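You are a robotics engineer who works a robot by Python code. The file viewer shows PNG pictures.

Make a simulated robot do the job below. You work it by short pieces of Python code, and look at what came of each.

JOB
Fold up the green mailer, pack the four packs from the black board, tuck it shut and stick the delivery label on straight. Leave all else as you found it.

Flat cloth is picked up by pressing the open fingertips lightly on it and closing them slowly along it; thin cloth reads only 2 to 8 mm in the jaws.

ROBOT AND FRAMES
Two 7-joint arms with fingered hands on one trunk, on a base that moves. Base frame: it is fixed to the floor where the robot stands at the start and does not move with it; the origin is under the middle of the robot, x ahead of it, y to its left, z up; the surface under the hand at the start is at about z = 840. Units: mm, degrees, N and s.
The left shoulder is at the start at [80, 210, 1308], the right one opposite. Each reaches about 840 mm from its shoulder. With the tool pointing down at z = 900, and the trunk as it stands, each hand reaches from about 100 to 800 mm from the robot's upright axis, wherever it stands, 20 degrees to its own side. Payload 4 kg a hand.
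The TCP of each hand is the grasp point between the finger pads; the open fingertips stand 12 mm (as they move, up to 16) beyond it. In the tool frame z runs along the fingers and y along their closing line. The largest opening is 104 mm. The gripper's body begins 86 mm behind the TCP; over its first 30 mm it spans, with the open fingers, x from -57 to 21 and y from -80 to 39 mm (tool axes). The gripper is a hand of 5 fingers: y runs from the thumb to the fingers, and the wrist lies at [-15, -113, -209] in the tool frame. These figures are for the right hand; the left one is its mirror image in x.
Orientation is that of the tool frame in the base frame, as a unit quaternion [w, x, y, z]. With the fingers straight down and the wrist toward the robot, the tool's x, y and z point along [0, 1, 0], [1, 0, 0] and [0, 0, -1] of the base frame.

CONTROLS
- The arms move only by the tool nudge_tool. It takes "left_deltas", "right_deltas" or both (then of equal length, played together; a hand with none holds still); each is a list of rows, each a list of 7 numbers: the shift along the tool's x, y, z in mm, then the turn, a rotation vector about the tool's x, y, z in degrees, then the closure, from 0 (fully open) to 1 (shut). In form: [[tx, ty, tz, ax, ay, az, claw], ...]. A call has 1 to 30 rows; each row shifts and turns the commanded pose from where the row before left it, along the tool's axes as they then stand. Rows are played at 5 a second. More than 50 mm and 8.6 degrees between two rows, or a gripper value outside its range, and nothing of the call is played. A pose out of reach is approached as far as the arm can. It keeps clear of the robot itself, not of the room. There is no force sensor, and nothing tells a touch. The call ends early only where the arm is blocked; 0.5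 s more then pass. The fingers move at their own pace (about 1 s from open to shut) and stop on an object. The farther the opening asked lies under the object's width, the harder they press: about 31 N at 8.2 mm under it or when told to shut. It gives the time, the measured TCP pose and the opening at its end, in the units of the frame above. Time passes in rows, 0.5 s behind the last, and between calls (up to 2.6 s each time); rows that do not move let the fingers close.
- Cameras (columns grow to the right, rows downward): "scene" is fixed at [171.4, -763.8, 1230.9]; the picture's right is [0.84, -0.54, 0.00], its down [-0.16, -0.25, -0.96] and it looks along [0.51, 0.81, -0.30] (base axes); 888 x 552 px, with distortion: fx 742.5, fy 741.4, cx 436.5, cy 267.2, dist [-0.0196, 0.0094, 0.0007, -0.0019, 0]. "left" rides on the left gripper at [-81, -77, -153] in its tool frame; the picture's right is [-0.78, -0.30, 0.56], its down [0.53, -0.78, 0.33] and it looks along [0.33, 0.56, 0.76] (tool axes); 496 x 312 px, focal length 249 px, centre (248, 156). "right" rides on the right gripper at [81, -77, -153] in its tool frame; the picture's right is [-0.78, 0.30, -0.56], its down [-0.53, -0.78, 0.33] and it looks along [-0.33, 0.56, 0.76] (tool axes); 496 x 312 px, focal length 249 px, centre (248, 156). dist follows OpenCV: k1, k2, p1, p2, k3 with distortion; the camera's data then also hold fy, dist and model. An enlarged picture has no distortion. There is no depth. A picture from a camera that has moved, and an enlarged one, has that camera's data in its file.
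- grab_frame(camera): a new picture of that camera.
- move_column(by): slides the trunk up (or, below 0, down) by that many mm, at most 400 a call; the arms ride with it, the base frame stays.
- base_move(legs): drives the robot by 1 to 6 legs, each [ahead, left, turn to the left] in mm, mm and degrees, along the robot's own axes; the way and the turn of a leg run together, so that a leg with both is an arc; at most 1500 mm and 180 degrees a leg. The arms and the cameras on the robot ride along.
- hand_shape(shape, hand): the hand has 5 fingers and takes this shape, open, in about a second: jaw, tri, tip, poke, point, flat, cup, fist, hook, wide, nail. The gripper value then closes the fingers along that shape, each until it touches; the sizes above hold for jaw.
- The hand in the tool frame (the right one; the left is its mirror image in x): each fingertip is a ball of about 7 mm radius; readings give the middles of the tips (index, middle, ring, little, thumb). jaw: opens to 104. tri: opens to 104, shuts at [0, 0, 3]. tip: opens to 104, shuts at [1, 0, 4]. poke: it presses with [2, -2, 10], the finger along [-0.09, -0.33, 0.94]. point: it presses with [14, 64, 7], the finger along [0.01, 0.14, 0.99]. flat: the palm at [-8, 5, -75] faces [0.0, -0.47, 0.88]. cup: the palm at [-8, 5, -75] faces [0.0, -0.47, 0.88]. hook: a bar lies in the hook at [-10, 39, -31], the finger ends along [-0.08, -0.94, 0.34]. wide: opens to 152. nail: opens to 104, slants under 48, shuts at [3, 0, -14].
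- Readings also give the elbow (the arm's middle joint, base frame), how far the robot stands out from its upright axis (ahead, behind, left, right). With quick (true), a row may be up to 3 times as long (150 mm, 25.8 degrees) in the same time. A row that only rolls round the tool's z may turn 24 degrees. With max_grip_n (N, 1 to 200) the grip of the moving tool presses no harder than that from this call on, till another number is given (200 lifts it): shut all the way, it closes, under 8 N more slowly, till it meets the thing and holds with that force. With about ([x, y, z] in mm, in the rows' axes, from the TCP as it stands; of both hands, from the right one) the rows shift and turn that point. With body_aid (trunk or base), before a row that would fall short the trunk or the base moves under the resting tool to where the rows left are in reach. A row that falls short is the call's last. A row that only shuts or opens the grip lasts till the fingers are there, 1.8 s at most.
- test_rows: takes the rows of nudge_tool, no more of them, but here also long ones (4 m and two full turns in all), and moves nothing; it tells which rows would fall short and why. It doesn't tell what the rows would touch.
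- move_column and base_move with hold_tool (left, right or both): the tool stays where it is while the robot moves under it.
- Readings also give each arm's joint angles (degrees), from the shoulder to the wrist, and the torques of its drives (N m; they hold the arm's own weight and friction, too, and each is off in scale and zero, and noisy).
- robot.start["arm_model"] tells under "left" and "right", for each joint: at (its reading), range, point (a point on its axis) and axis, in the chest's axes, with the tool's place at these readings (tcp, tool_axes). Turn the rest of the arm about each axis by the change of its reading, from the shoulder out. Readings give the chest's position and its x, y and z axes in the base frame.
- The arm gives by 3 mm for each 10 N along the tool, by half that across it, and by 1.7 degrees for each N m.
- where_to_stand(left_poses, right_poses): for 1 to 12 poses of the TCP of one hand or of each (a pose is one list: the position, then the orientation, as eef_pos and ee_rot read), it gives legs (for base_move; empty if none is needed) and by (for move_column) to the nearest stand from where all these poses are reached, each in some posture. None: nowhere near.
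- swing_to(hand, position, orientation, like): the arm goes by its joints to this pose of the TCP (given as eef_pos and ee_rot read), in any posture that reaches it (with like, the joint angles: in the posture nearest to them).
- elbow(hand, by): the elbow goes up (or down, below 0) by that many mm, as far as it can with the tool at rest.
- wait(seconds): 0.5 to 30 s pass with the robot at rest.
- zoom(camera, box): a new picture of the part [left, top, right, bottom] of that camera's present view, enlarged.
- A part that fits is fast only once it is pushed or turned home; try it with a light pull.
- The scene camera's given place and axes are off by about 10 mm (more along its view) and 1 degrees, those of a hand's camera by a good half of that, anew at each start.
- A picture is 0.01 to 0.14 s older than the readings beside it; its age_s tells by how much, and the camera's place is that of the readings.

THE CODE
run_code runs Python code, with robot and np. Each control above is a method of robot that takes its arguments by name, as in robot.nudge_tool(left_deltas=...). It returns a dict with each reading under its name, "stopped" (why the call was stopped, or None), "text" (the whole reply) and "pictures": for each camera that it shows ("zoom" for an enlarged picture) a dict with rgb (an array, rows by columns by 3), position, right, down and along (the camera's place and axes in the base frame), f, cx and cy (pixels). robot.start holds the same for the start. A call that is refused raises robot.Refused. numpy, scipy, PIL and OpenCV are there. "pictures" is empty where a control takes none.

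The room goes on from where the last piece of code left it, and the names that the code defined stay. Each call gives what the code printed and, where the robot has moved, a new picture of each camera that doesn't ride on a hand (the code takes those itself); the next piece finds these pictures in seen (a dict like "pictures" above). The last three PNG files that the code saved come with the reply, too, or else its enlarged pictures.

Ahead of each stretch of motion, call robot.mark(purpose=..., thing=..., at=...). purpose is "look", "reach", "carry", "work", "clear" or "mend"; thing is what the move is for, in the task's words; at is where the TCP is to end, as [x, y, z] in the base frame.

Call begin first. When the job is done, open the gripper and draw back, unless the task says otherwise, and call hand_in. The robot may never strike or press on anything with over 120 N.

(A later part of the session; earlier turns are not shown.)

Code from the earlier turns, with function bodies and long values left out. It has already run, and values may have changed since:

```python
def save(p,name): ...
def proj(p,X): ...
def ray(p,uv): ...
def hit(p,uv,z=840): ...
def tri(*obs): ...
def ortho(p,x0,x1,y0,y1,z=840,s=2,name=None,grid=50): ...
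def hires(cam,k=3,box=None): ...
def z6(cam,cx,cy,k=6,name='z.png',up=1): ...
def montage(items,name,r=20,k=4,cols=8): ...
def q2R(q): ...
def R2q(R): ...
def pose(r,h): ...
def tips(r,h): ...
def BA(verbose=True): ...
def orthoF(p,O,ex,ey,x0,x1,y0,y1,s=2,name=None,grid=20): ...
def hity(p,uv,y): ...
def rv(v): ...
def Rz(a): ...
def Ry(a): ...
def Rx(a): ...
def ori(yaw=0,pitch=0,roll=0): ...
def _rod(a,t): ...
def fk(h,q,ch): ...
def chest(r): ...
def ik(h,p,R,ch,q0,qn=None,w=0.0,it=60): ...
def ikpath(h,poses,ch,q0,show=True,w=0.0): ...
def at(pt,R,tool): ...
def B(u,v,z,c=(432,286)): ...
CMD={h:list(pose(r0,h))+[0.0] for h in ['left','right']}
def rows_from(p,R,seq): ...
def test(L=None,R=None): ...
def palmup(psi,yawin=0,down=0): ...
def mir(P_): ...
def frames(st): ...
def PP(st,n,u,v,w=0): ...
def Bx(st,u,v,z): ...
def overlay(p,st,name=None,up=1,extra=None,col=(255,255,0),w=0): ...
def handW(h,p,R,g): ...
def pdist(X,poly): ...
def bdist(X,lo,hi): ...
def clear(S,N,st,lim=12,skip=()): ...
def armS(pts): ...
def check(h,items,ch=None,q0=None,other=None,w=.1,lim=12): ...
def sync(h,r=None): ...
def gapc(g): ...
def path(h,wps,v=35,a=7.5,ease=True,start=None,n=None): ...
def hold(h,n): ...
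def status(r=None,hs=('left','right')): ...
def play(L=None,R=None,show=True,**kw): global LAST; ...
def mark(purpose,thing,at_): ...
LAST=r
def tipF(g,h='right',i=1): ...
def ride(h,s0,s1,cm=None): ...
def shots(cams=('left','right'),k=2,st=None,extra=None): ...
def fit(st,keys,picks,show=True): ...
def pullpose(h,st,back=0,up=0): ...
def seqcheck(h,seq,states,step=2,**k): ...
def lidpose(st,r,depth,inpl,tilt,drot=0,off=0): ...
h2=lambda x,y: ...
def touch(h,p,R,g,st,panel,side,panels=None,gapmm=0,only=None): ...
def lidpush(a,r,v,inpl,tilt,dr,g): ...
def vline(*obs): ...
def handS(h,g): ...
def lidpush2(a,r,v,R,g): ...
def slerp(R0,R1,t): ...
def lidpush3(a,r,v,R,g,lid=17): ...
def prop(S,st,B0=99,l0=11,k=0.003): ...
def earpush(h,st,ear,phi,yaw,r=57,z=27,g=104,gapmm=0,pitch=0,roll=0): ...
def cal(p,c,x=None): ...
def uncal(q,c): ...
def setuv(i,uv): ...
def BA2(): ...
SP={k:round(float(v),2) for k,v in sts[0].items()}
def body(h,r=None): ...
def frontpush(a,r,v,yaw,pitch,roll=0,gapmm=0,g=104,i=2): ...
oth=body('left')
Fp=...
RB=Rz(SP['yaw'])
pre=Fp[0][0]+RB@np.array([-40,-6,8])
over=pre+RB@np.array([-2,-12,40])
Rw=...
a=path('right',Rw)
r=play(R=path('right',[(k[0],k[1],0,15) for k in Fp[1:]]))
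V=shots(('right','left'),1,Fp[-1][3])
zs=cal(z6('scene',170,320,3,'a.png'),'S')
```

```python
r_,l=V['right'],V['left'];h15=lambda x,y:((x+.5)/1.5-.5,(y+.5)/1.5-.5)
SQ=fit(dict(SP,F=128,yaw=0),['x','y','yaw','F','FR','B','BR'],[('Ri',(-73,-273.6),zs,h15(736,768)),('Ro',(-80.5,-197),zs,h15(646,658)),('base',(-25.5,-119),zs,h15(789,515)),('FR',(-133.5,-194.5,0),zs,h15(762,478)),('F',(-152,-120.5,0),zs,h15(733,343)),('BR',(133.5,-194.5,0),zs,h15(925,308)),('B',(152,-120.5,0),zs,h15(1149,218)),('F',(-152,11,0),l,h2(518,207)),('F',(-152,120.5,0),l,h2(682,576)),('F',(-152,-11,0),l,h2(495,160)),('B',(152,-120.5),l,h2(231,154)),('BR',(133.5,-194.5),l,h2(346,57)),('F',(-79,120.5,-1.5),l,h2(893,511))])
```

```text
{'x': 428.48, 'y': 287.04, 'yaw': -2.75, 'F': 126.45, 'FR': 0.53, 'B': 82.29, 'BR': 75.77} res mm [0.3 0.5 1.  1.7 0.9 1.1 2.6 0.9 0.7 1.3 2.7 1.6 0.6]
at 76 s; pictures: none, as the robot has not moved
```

```python
SP=SQ;RB=Rz(SP['yaw'])
T=frames(SP)['F'];print(((tips(LAST,'right')-T[1])@T[0]).round(1))
k=frontpush(143,50,-92,43,6,0);print(k[0]-CMD['right'][0], clear(*handW('right',k[0],k[1],104),k[3]))
mark('work','green mailer front wall',k[0])
r=play(R=path('right',[(k[0],k[1],0,5)],ease=False)+[(k[0],k[1],0)]*4)
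status(r,['left'])
zs=cal(z6('scene',170,320,3,'a.png'),'S');overlay(zs,dict(SP,F=140),'a.png',up=1.5);
```

```text
[[-113.   -66.6  -29.9]
 [-122.1  -76.3  -18.4]
 [-132.9  -86.9   -9.8]
 [-150.6 -101.6  -15.8]
 [ -56.6 -148.6  -86.4]]
[ 8.80608939 -3.99160626 -7.48151323] ['F:ring_tip 0']
rows 7 t 77.5 chest [-49.1, 69.9, 1278.5] 
right pos [314.9 181.  878.2] err [-1.6  1.3  5.9] rot err [ 0.6 -0.7  0.6] gap 103.4 q [-36.2, 5.0, -14.1, 99.7, -6.4, -61.2, 10.6] el [40.0, -141.3, 975.7]
   tips [[5.7, 54.0, 3.5], [-11.4, 58.1, 3.5], [-27.2, 60.0, -0.7], [-42.9, 57.0, -18.1], [0.1, -60.2, 2.4]] tq [3.12, 5.31, 1.91, 4.26, -1.03, 0.06, 0.01]
left pos [445.4 328.4 854.6] err [ 3.5 -0.2  5.9] rot err [ 0.2 -0.6 -0.1] gap 55.2 q [14.8, 38.5, 11.1, 54.2, 27.5, -108.1, -107.5] el [196.1, 320.4, 1030.4]
   tips [[-5.7, 36.3, 4.1], [10.5, 34.8, 2.4], [26.7, 37.0, 0.0], [42.5, 39.1, -12.1], [0.0, -34.1, 2.1]] tq [-0.35, 4.66, -0.4, 2.84, -1.16, -0.28, 0.03]
at 78 s; pictures: scene, a.png
```

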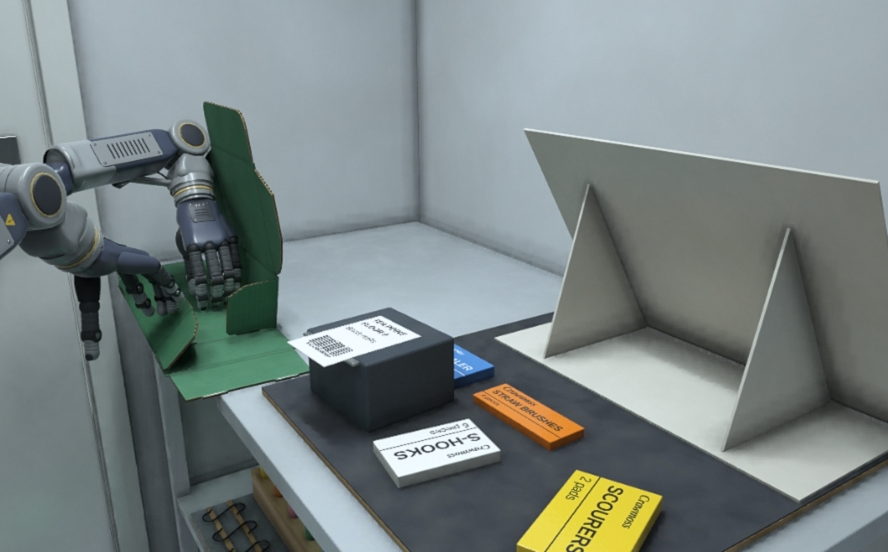

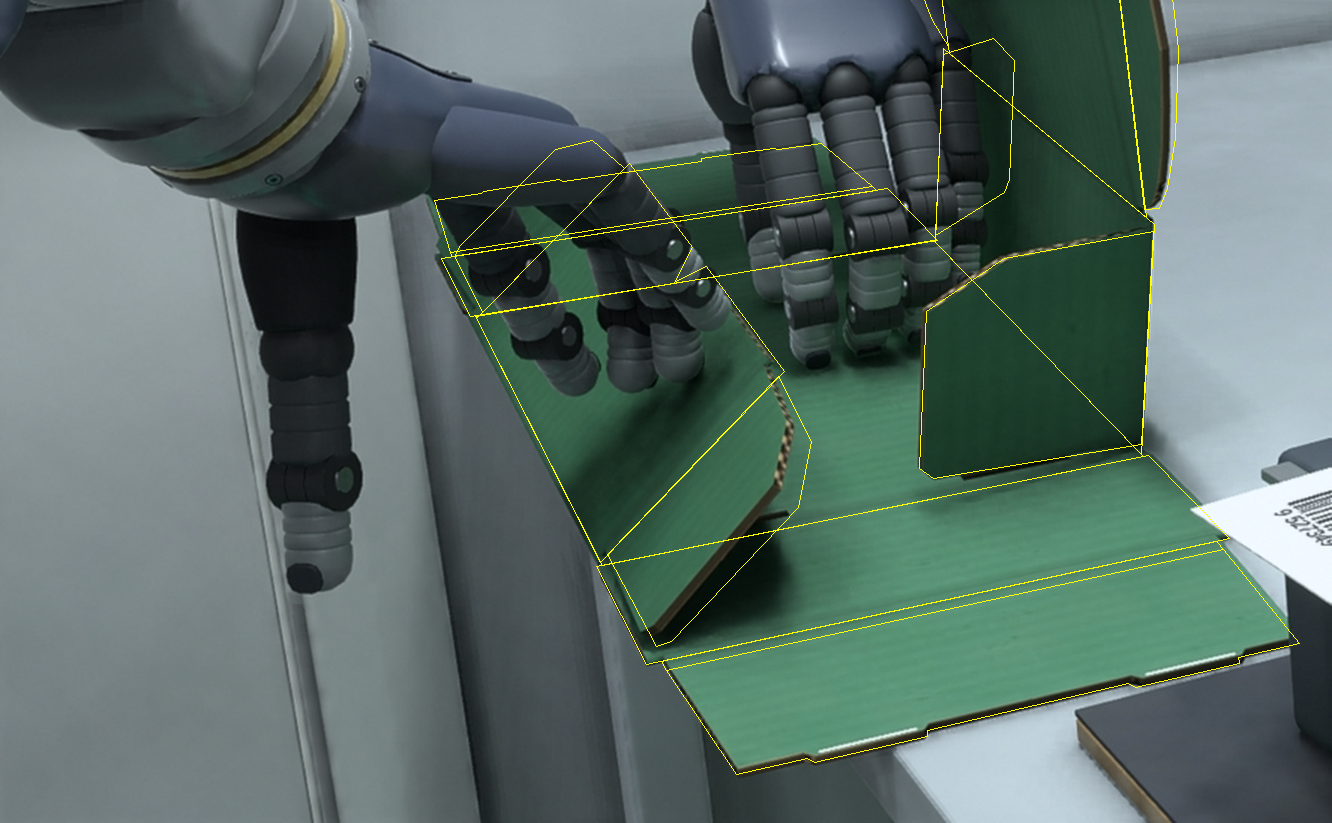

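```python
k=frontpush(149,50,-92,43,6,0)
back=[frontpush(*x) for x in [(120,54,-94,42,6,0),(95,54,-100,40,6,0),(64,54,-108,38,8,0)]]
r=play(R=path('right',[(k[0],k[1],0,3)],ease=False)+[(k[0],k[1],0)]*5)
zs=cal(z6('scene',170,320,3,'b.png'),'S');overlay(zs,dict(SP,F=143),'b.png',up=1.5)
mark('clear','green mailer front wall',back[-1][0])
r=play(R=path('right',[(k[0],k[1],0,16) for k in back]))
zs=cal(z6('scene',170,320,3,'a.png'),'S');overlay(zs,dict(SP,F=85),'a.png',up=1.5)
V=shots(('left',),2,dict(SP,F=85))
```

```text
rows 7 t 79.4 chest [-50.0, 70.1, 1279.1] 
right pos [317.7 184.3 877. ] err [-2.5  4.8  8.6] rot err [ 0.8 -1.3  0.7] gap 103.4 q [-36.0, 5.1, -14.1, 99.0, -6.6, -60.1, 10.4] el [40.0, -141.3, 975.7]
   tips [[5.7, 54.0, 3.5], [-11.4, 58.1, 3.5], [-27.8, 58.3, 1.1], [-42.9, 57.0, -18.1], [0.1, -60.2, 2.4]] tq [3.82, 4.22, 2.54, 2.68, -1.32, -0.11, 0.05]
rows 8 t 81.5 chest [-49.8, 69.3, 1278.8] 
right pos [236.9 174.3 877.3] err [-0.5  1.1  4.8] rot err [ 0.3 -0.9  0.3] gap 103.4 q [-43.3, -5.9, -21.3, 108.1, -25.2, -62.5, 31.5] el [-2.6, -179.3, 981.8]
   tips [[5.7, 54.0, 3.5], [-11.4, 58.1, 3.5], [-28.1, 59.9, -0.1], [-42.0, 59.5, -21.2], [0.1, -60.2, 2.4]] tq [1.4, 0.98, 0.51, 3.67, -0.3, -0.25, 0.15]
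at 82 s; pictures: scene, b.png, a.png, left.png
```

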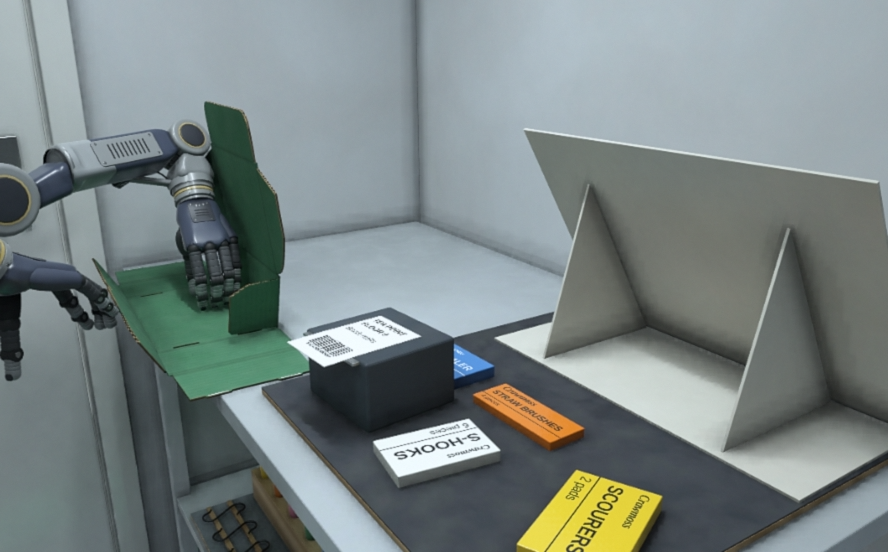

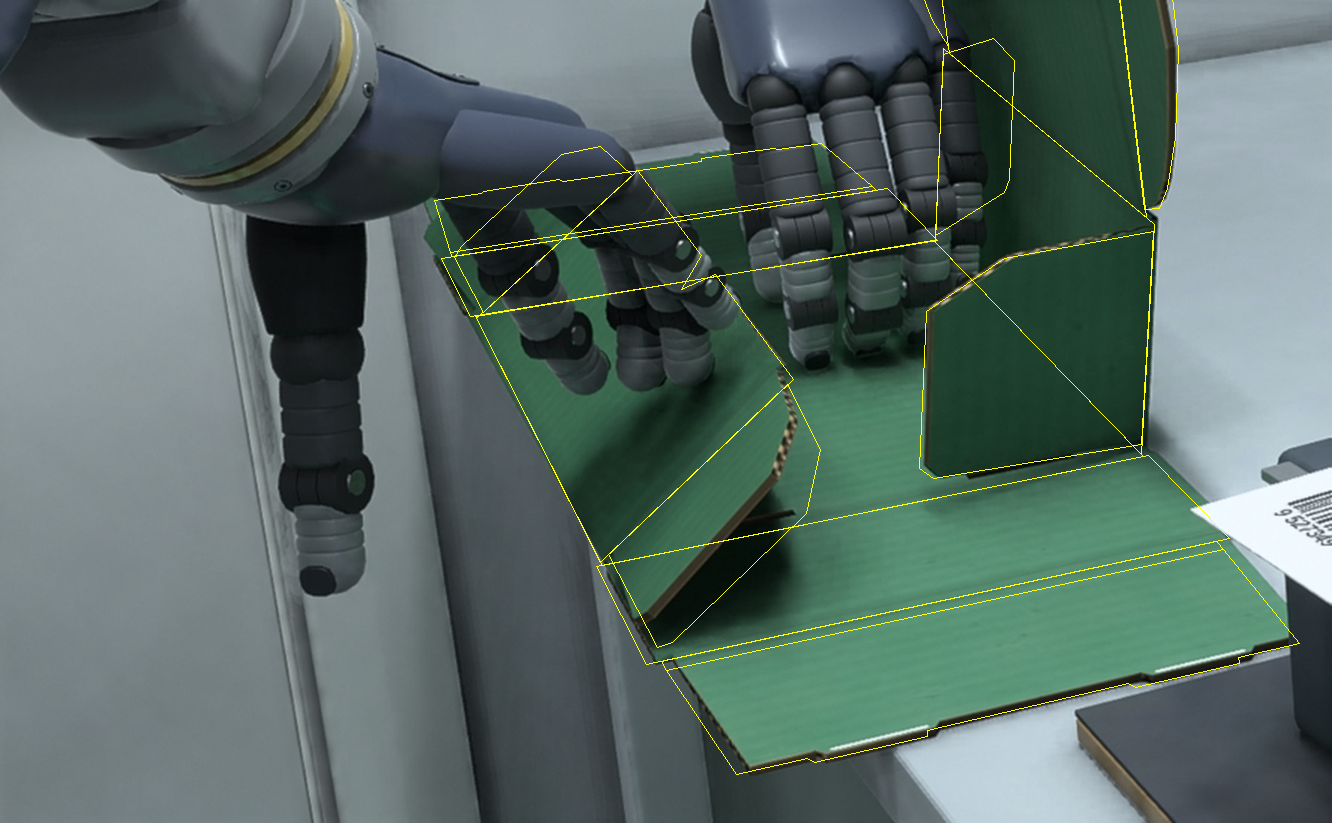

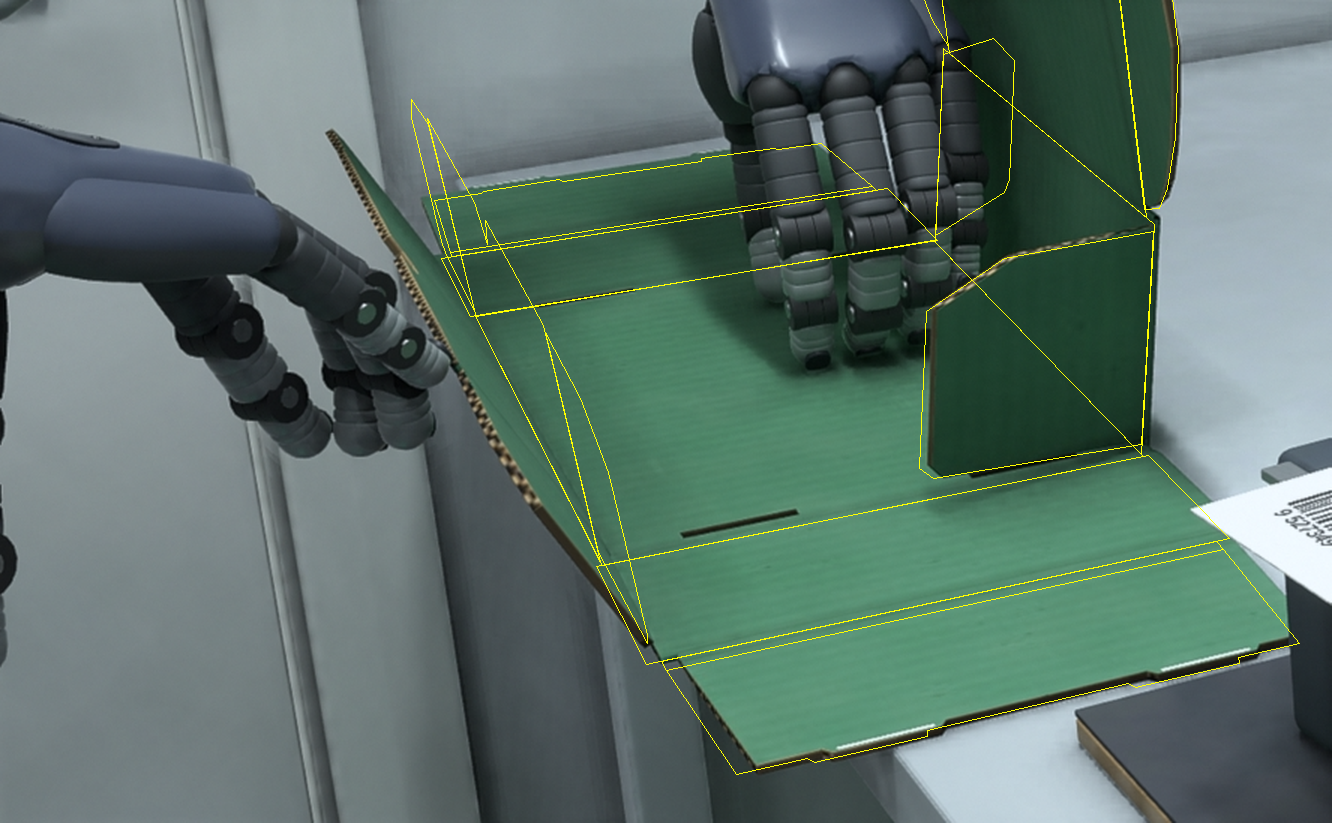

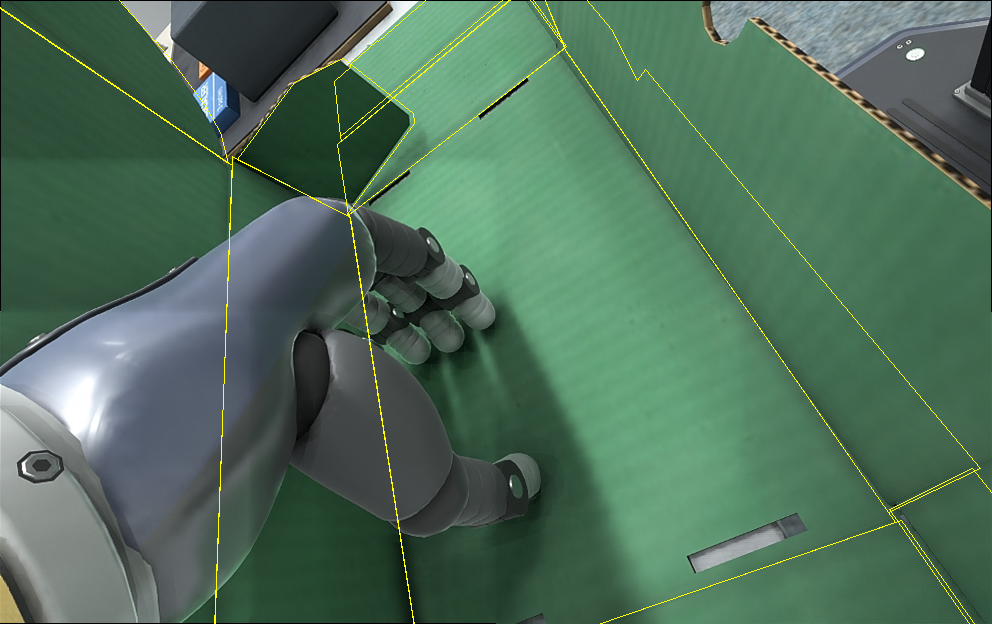

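```python
p=CMD['right'][0];R=CMD['right'][1]
w=[(p+[-1,0,14],R,0,8),(p+[-16,-25,22],R,0,14)]
mark('clear','green mailer front wall',w[-1][0])
r=play(R=path('right',w,ease=False))
zs=cal(z6('scene',170,320,3,'a.png'),'S');overlay(zs,dict(SP,F=80),'a.png',up=1.5)
V=shots(('left','right'),2,dict(SP,F=80))
```

```text
rows 4 t 83.8 chest [-47.3, 70.2, 1277.7] 
right pos [219.7 147.7 895.5] err [-1.7 -0.5  1. ] rot err [-0.1  0.3 -0. ] gap 103.4 q [-43.0, -10.8, -20.8, 115.7, -24.7, -65.5, 28.9] el [-18.3, -195.2, 986.7]
   tips [[5.4, 54.8, 3.9], [-11.4, 58.1, 3.5], [-28.1, 59.9, -0.1], [-42.9, 53.4, -16.4], [0.1, -60.2, 2.4]] tq [0.74, 2.2, -0.58, 6.0, -0.52, 0.91, -0.01]
at 84 s; pictures: scene, a.png, left.png, right.png
```

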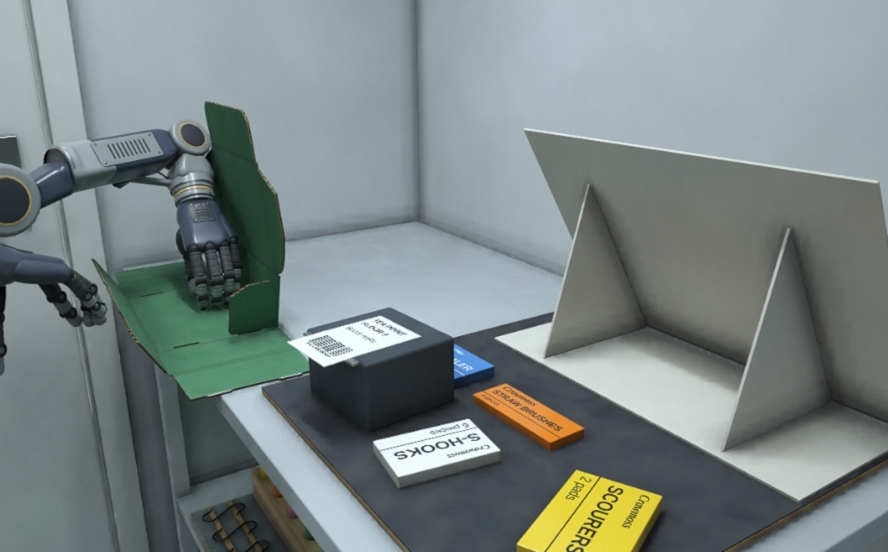

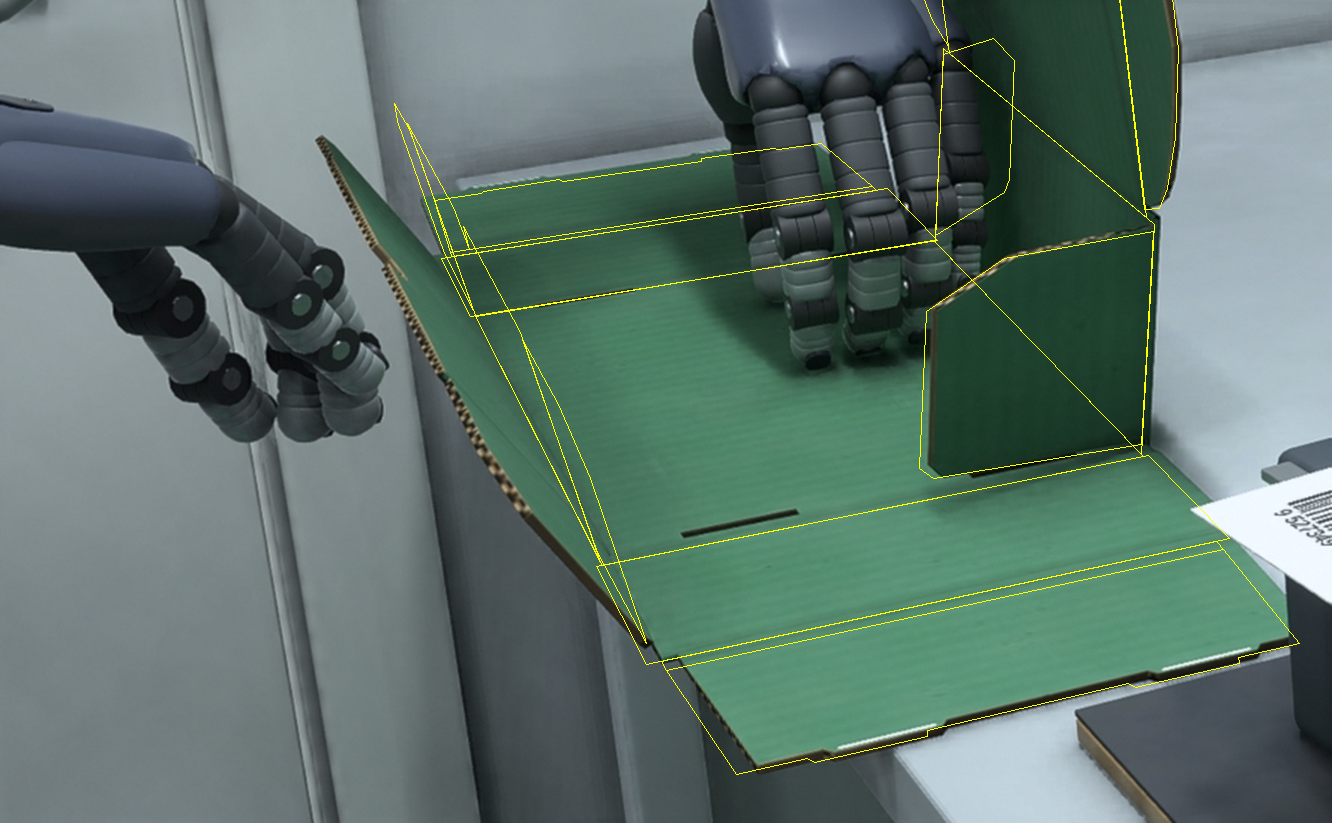

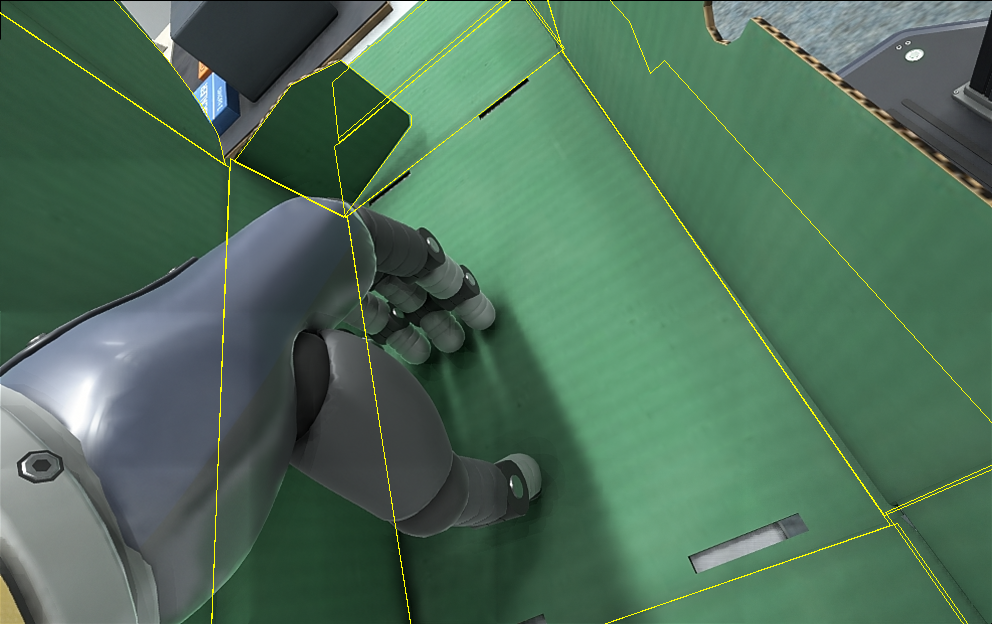

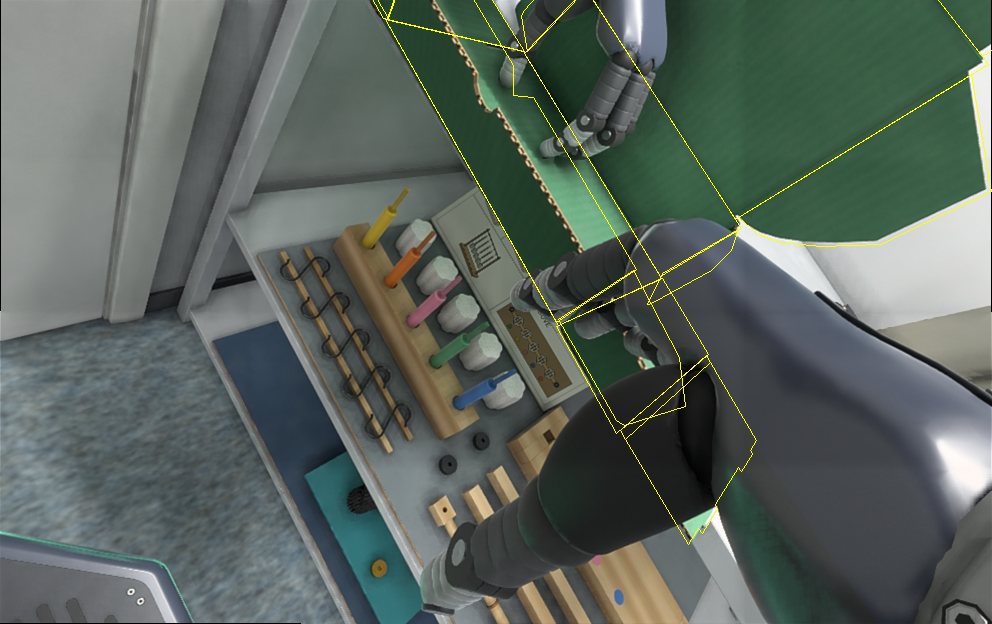

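```python
r_,l=V['right'],V['left']
SP=fit(dict(SP,F=56,FR=0),['x','y','yaw','F','FR','B','BR'],[('Ri',(-73,-273.6),zs,h15(754,765)),('base',(-58,-114.7),zs,h15(680,533)),('base',(-25.5,-119),zs,h15(799,514)),('FR',(-133.5,-194.5),zs,h15(530,512)),('FL',(-146.5,170),zs,h15(324,137)),('BR',(133.5,-194.5,0),zs,h15(932,308)),('B',(152,-120.5,0),zs,h15(1157,218)),('F',(-152,11),l,(750,22)),('base',(-25.5,114.7),l,(687,556)),('base',(-58,114.7),l,(798,513)),('base',(-58,-119),l,(526,78)),('B',(152,-120.5),l,(228,157)),('BR',(133.5,-194.5),l,(342,60)),('F',(-152,-11,0),r_,(498,108)),('B',(152,-120.5),r_,(737,229))])
SP=fit(SP,['lid','WR'],[('WR',(277.5,-176),r_,(985,188)),('lid',(307,-112.5),r_,(984,60))])
RB=Rz(SP['yaw'])
RL=RB@ori(-15,-1.0)
S88=dict(SP,F=89)
pL=Bx(SP,-60,35,12.2);pL=touch('left',pL,RL,104,S88,'F',-1,only=('th',));print('L final',(pL-Bx(SP,0,0,0))@RB)
HOLD=(pL+[0,0,-5.5],RL,0.0)
p0=CMD['left'][0]
Lw=[(p0+[-8,0,22],CMD['left'][1],gapc(60),12),(p0+RB@[-55,0,88],RB@ori(-58,0,0),gapc(85),30),(pL+RB@[-36,0,74],RB@ori(-20,0),0,30),(pL+RB@[-40,0,30],RL,0,20),(pL+RB@[-20,0,10],RL,0,14),(pL+[0,0,5],RL,0,10),HOLD+(5,)]
a=path('left',Lw);print(len(a))
RR_=RB@ori(62,0.3);pR=at(Bx(SP,16,-172,8.7),RR_,tipF(70,i=0))
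Rw=[(CMD['right'][0]+[50,-70,20],RB@ori(50,4),gapc(80),35),(pR+[-25,-8,45],RR_,gapc(70),30),(pR+[0,0,8],RR_,gapc(70),16),(pR+[0,0,-5.5],RR_,gapc(70),6)]
b=path('right',Rw);print(len(b))
o=seqcheck('right',b,SP,step=2,w=.01,other=body('left'))
a_,b_=handW('right',pR,RR_,70);c_,d_=armS(o[-1][1])
seqcheck('left',a,SP,step=2,w=.01,other=(np.r_[a_,c_],b_+d_));
```

```text
{'x': 427.77, 'y': 286.8, 'yaw': -1.81, 'F': 60.27, 'FR': -0.73, 'B': 82.62, 'BR': 75.19} res mm [0.8 1.2 1.4 1.  0.7 1.3 1.5 0.4 0.5 0.7 0.7 1.8 1.9 0.7 3.7]
{'lid': 11.68, 'WR': 20.31} res mm [0.8 3.2]
L final [-55.26813748  35.          12.28259497]
25
14
0        [-36 -13 -23 118 -20 -64  20]  el [ -33 -195  989] wr [ 125   39 1091] [] other cam-upper 102
2        [-26 -12 -11 122   5 -70 -11]  el [ -41 -179  988] wr [ 182  -21 1113] ['FR:mid_tip 11'] other cam-upper 155
4        [-18   1  -7 113  18 -79 -27]  el [  15 -148  978] wr [ 256  -35 1117] [] other cam-upper 183
6        [-13  13  -7  98  25 -82 -37]  el [  80 -131  981] wr [ 335  -40 1112] [] other idx-idx 161
8        [-12  18  -6  90  26 -79 -40]  el [ 102 -127  986] wr [ 367  -37 1094] [] other idx-idx 151
10       [-12  18  -6  83  27 -74 -42]  el [ 105 -126  987] wr [ 379  -32 1068] ['Ro:mid_tip 6', 'Ri:th_tip 6', 'table:mid_tip 9'] other idx-idx 143
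12       [-12  18  -6  82  27 -72 -43]  el [ 102 -127  986] wr [ 379  -32 1058] ['Ro:mid_tip -5', 'Rs:ring_tip 5', 'Ri:th_tip -4', 'table:mid_tip -2'] other idx-idx 143
13       [-12  18  -6  82  27 -72 -43]  el [ 102 -127  986] wr [ 379  -32 1057] ['Ro:mid_tip -6', 'Rs:ring_tip 4', 'Ri:th_tip -5', 'table:mid_tip -3'] other idx-idx 143
0        [  20   38    1   54   34 -107 -105]  el [ 189  336 1029] wr [ 469  443 1059] ['base:mid_tip -3', 'lid:wrist 5', 'WL:fore -7', 'table:mid_tip 0'] other idx-idx 142
2        [  21   37   -1   58   36 -109 -102]  el [ 184  340 1027] wr [ 462  443 1076] ['lid:wrist 10', 'WL:fore 5'] other idx-idx 143
4        [  22   33    0   71   38 -113  -93]  el [ 166  336 1016] wr [ 431  445 1107] [] other idx-idx 149
6        [  23   26    3   88   39 -112  -78]  el [133 323 999] wr [ 371  441 1139] [] other idx_tip-idx 154
8        [  23   18    5  100   37 -108  -67]  el [100 308 987] wr [ 324  431 1146] [] other idx_tip-idx 157
10       [  22   10    6  110   34 -101  -56]  el [ 60 290 979] wr [ 281  411 1144] [] other idx_tip-idx 160
12       [ 20   2   7 117  29 -94 -45]  el [ 22 275 978] wr [ 248  389 1140] [] other idx_tip-idx 167
14       [ 19  -3   6 119  25 -88 -39]  el [ -3 266 979] wr [ 235  377 1127] [] other idx_tip-idx 171
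16       [ 18  -7   6 115  23 -79 -39]  el [-24 260 983] wr [ 233  371 1092] [] other idx_tip-idx 173
18       [ 17  -5   5 110  23 -76 -38]  el [-14 265 981] wr [ 252  370 1076] ['base:mid_tip 9', 'F:th -3'] other idx-idx 170
20       [ 16  -2   4 106  22 -75 -37]  el [  3 270 979] wr [ 271  370 1071] ['base:mid_tip 5', 'F:th -9', 'table:mid_tip 8'] other idx-idx 166
22       [ 16  -2   4 105  22 -74 -38]  el [  3 270 979] wr [ 273  370 1065] ['base:mid_tip -2', 'F:th -9', 'table:mid_tip 1'] other idx-idx 166
24       [ 16  -2   4 104  22 -73 -38]  el [  1 270 979] wr [ 273  370 1059] ['base:mid_tip -7', 'F:th -9', 'table:mid_tip -4'] other idx-idx 166
at 84 s; pictures: none, as the robot has not moved
```

```python
zz=cal(z6('scene',245,215,2.4,'a.png'),'S');overlay(zz,dict(SP,WR=3,lid=11),'a.png',up=2)
overlay(V['right'],dict(SP,WR=3,lid=11),'b.png');
```

```text
at 84 s; pictures: a.png, b.png
```

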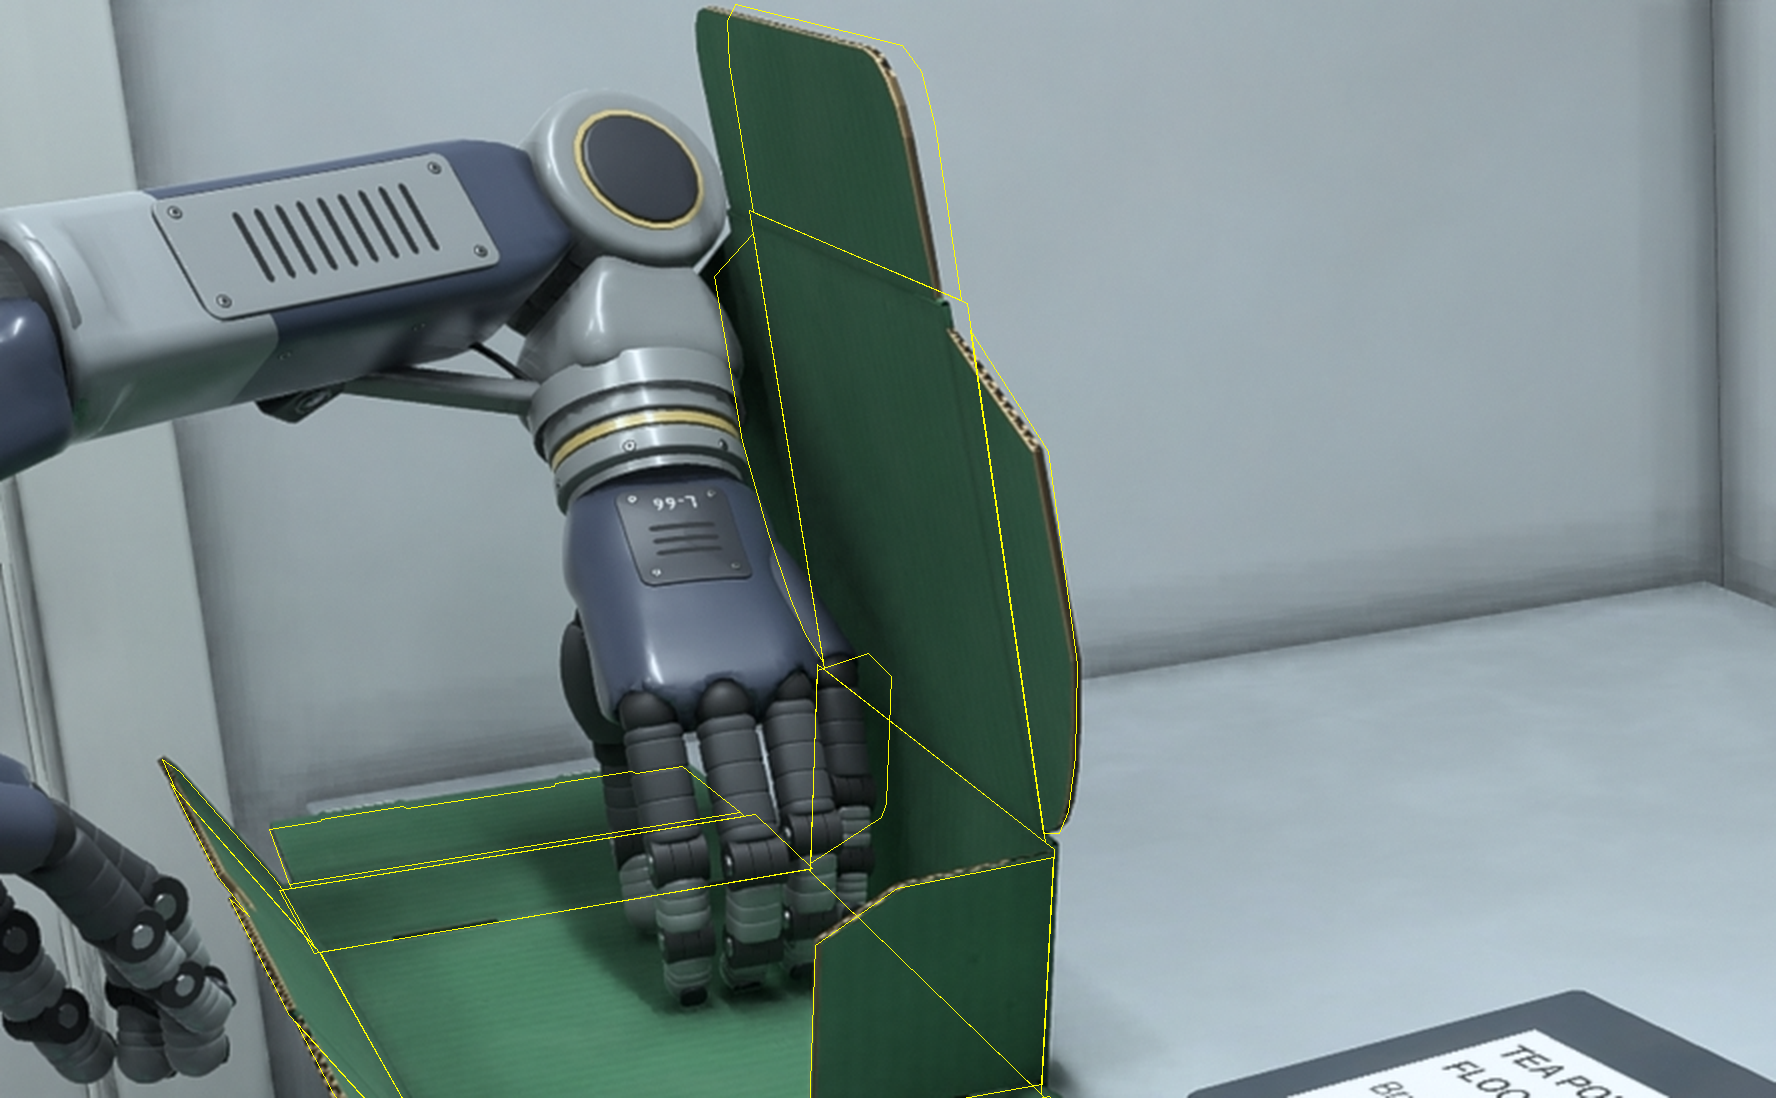

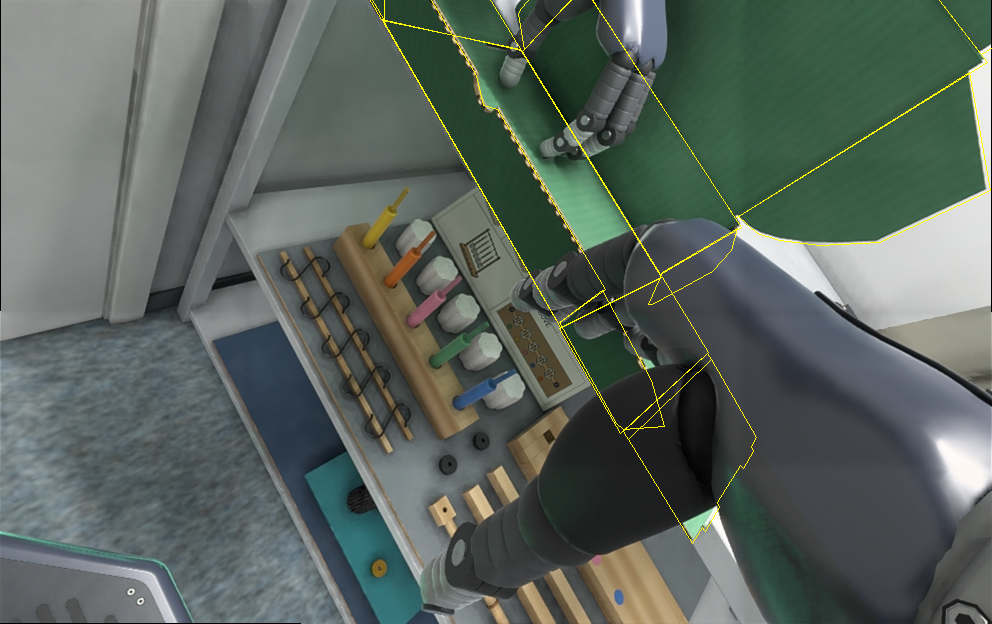

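```python
SP.update(WR=0,lid=13.5)
Lw[1]=(p0+RB@[-55,-6,88],RB@ori(-58,5,0),gapc(85),30)
a=path('left',Lw)
mark('reach','green mailer side panel',Rw[-1][0])
r=play(R=b)
mark('work','green mailer front wall',HOLD[0])
r=play(L=a)
zs=cal(z6('scene',190,250,2.2,'a.png'),'S');overlay(zs,dict(SP,F=87),'a.png',up=2)
V=shots(('left','right'),2,dict(SP,F=87))
```

```text
rows 14 t 87.0 chest [-47.6, 70.2, 1277.6] 
right pos [421.5  74.8 854. ] err [-1.1 -0.1  6. ] rot err [ 0.  -0.  -0.1] gap 67.2 q [-26.2, 18.1, 11.4, 83.2, 22.9, -74.4, -46.5] el [98.1, -103.5, 987.8]
   tips [[5.5, 39.7, 4.0], [-10.9, 40.2, 2.8], [-27.3, 43.0, -0.3], [-42.2, 45.3, -13.7], [-0.2, -41.7, 3.4]] tq [0.74, 5.28, -0.5, 2.32, -0.2, 0.1, -0.13]
rows 25 t 92.5 chest [-50.6, 68.7, 1277.9] 
left pos [375.2 324.7 853.3] err [1.6 1.2 5. ] rot err [-0.2 -1.5  0.3] gap 94.7 q [3.0, -2.7, 17.1, 104.5, 23.0, -71.6, -38.0] el [-2.8, 273.3, 978.2]
   tips [[-6.3, 58.4, 2.8], [10.5, 57.5, 2.6], [28.1, 59.1, 1.1], [41.9, 53.6, -18.0], [-0.4, -59.6, 0.7]] tq [-1.62, -0.3, -0.23, 2.63, -0.29, -0.15, -0.03]
at 98 s; pictures: scene, a.png, left.png, right.png
```

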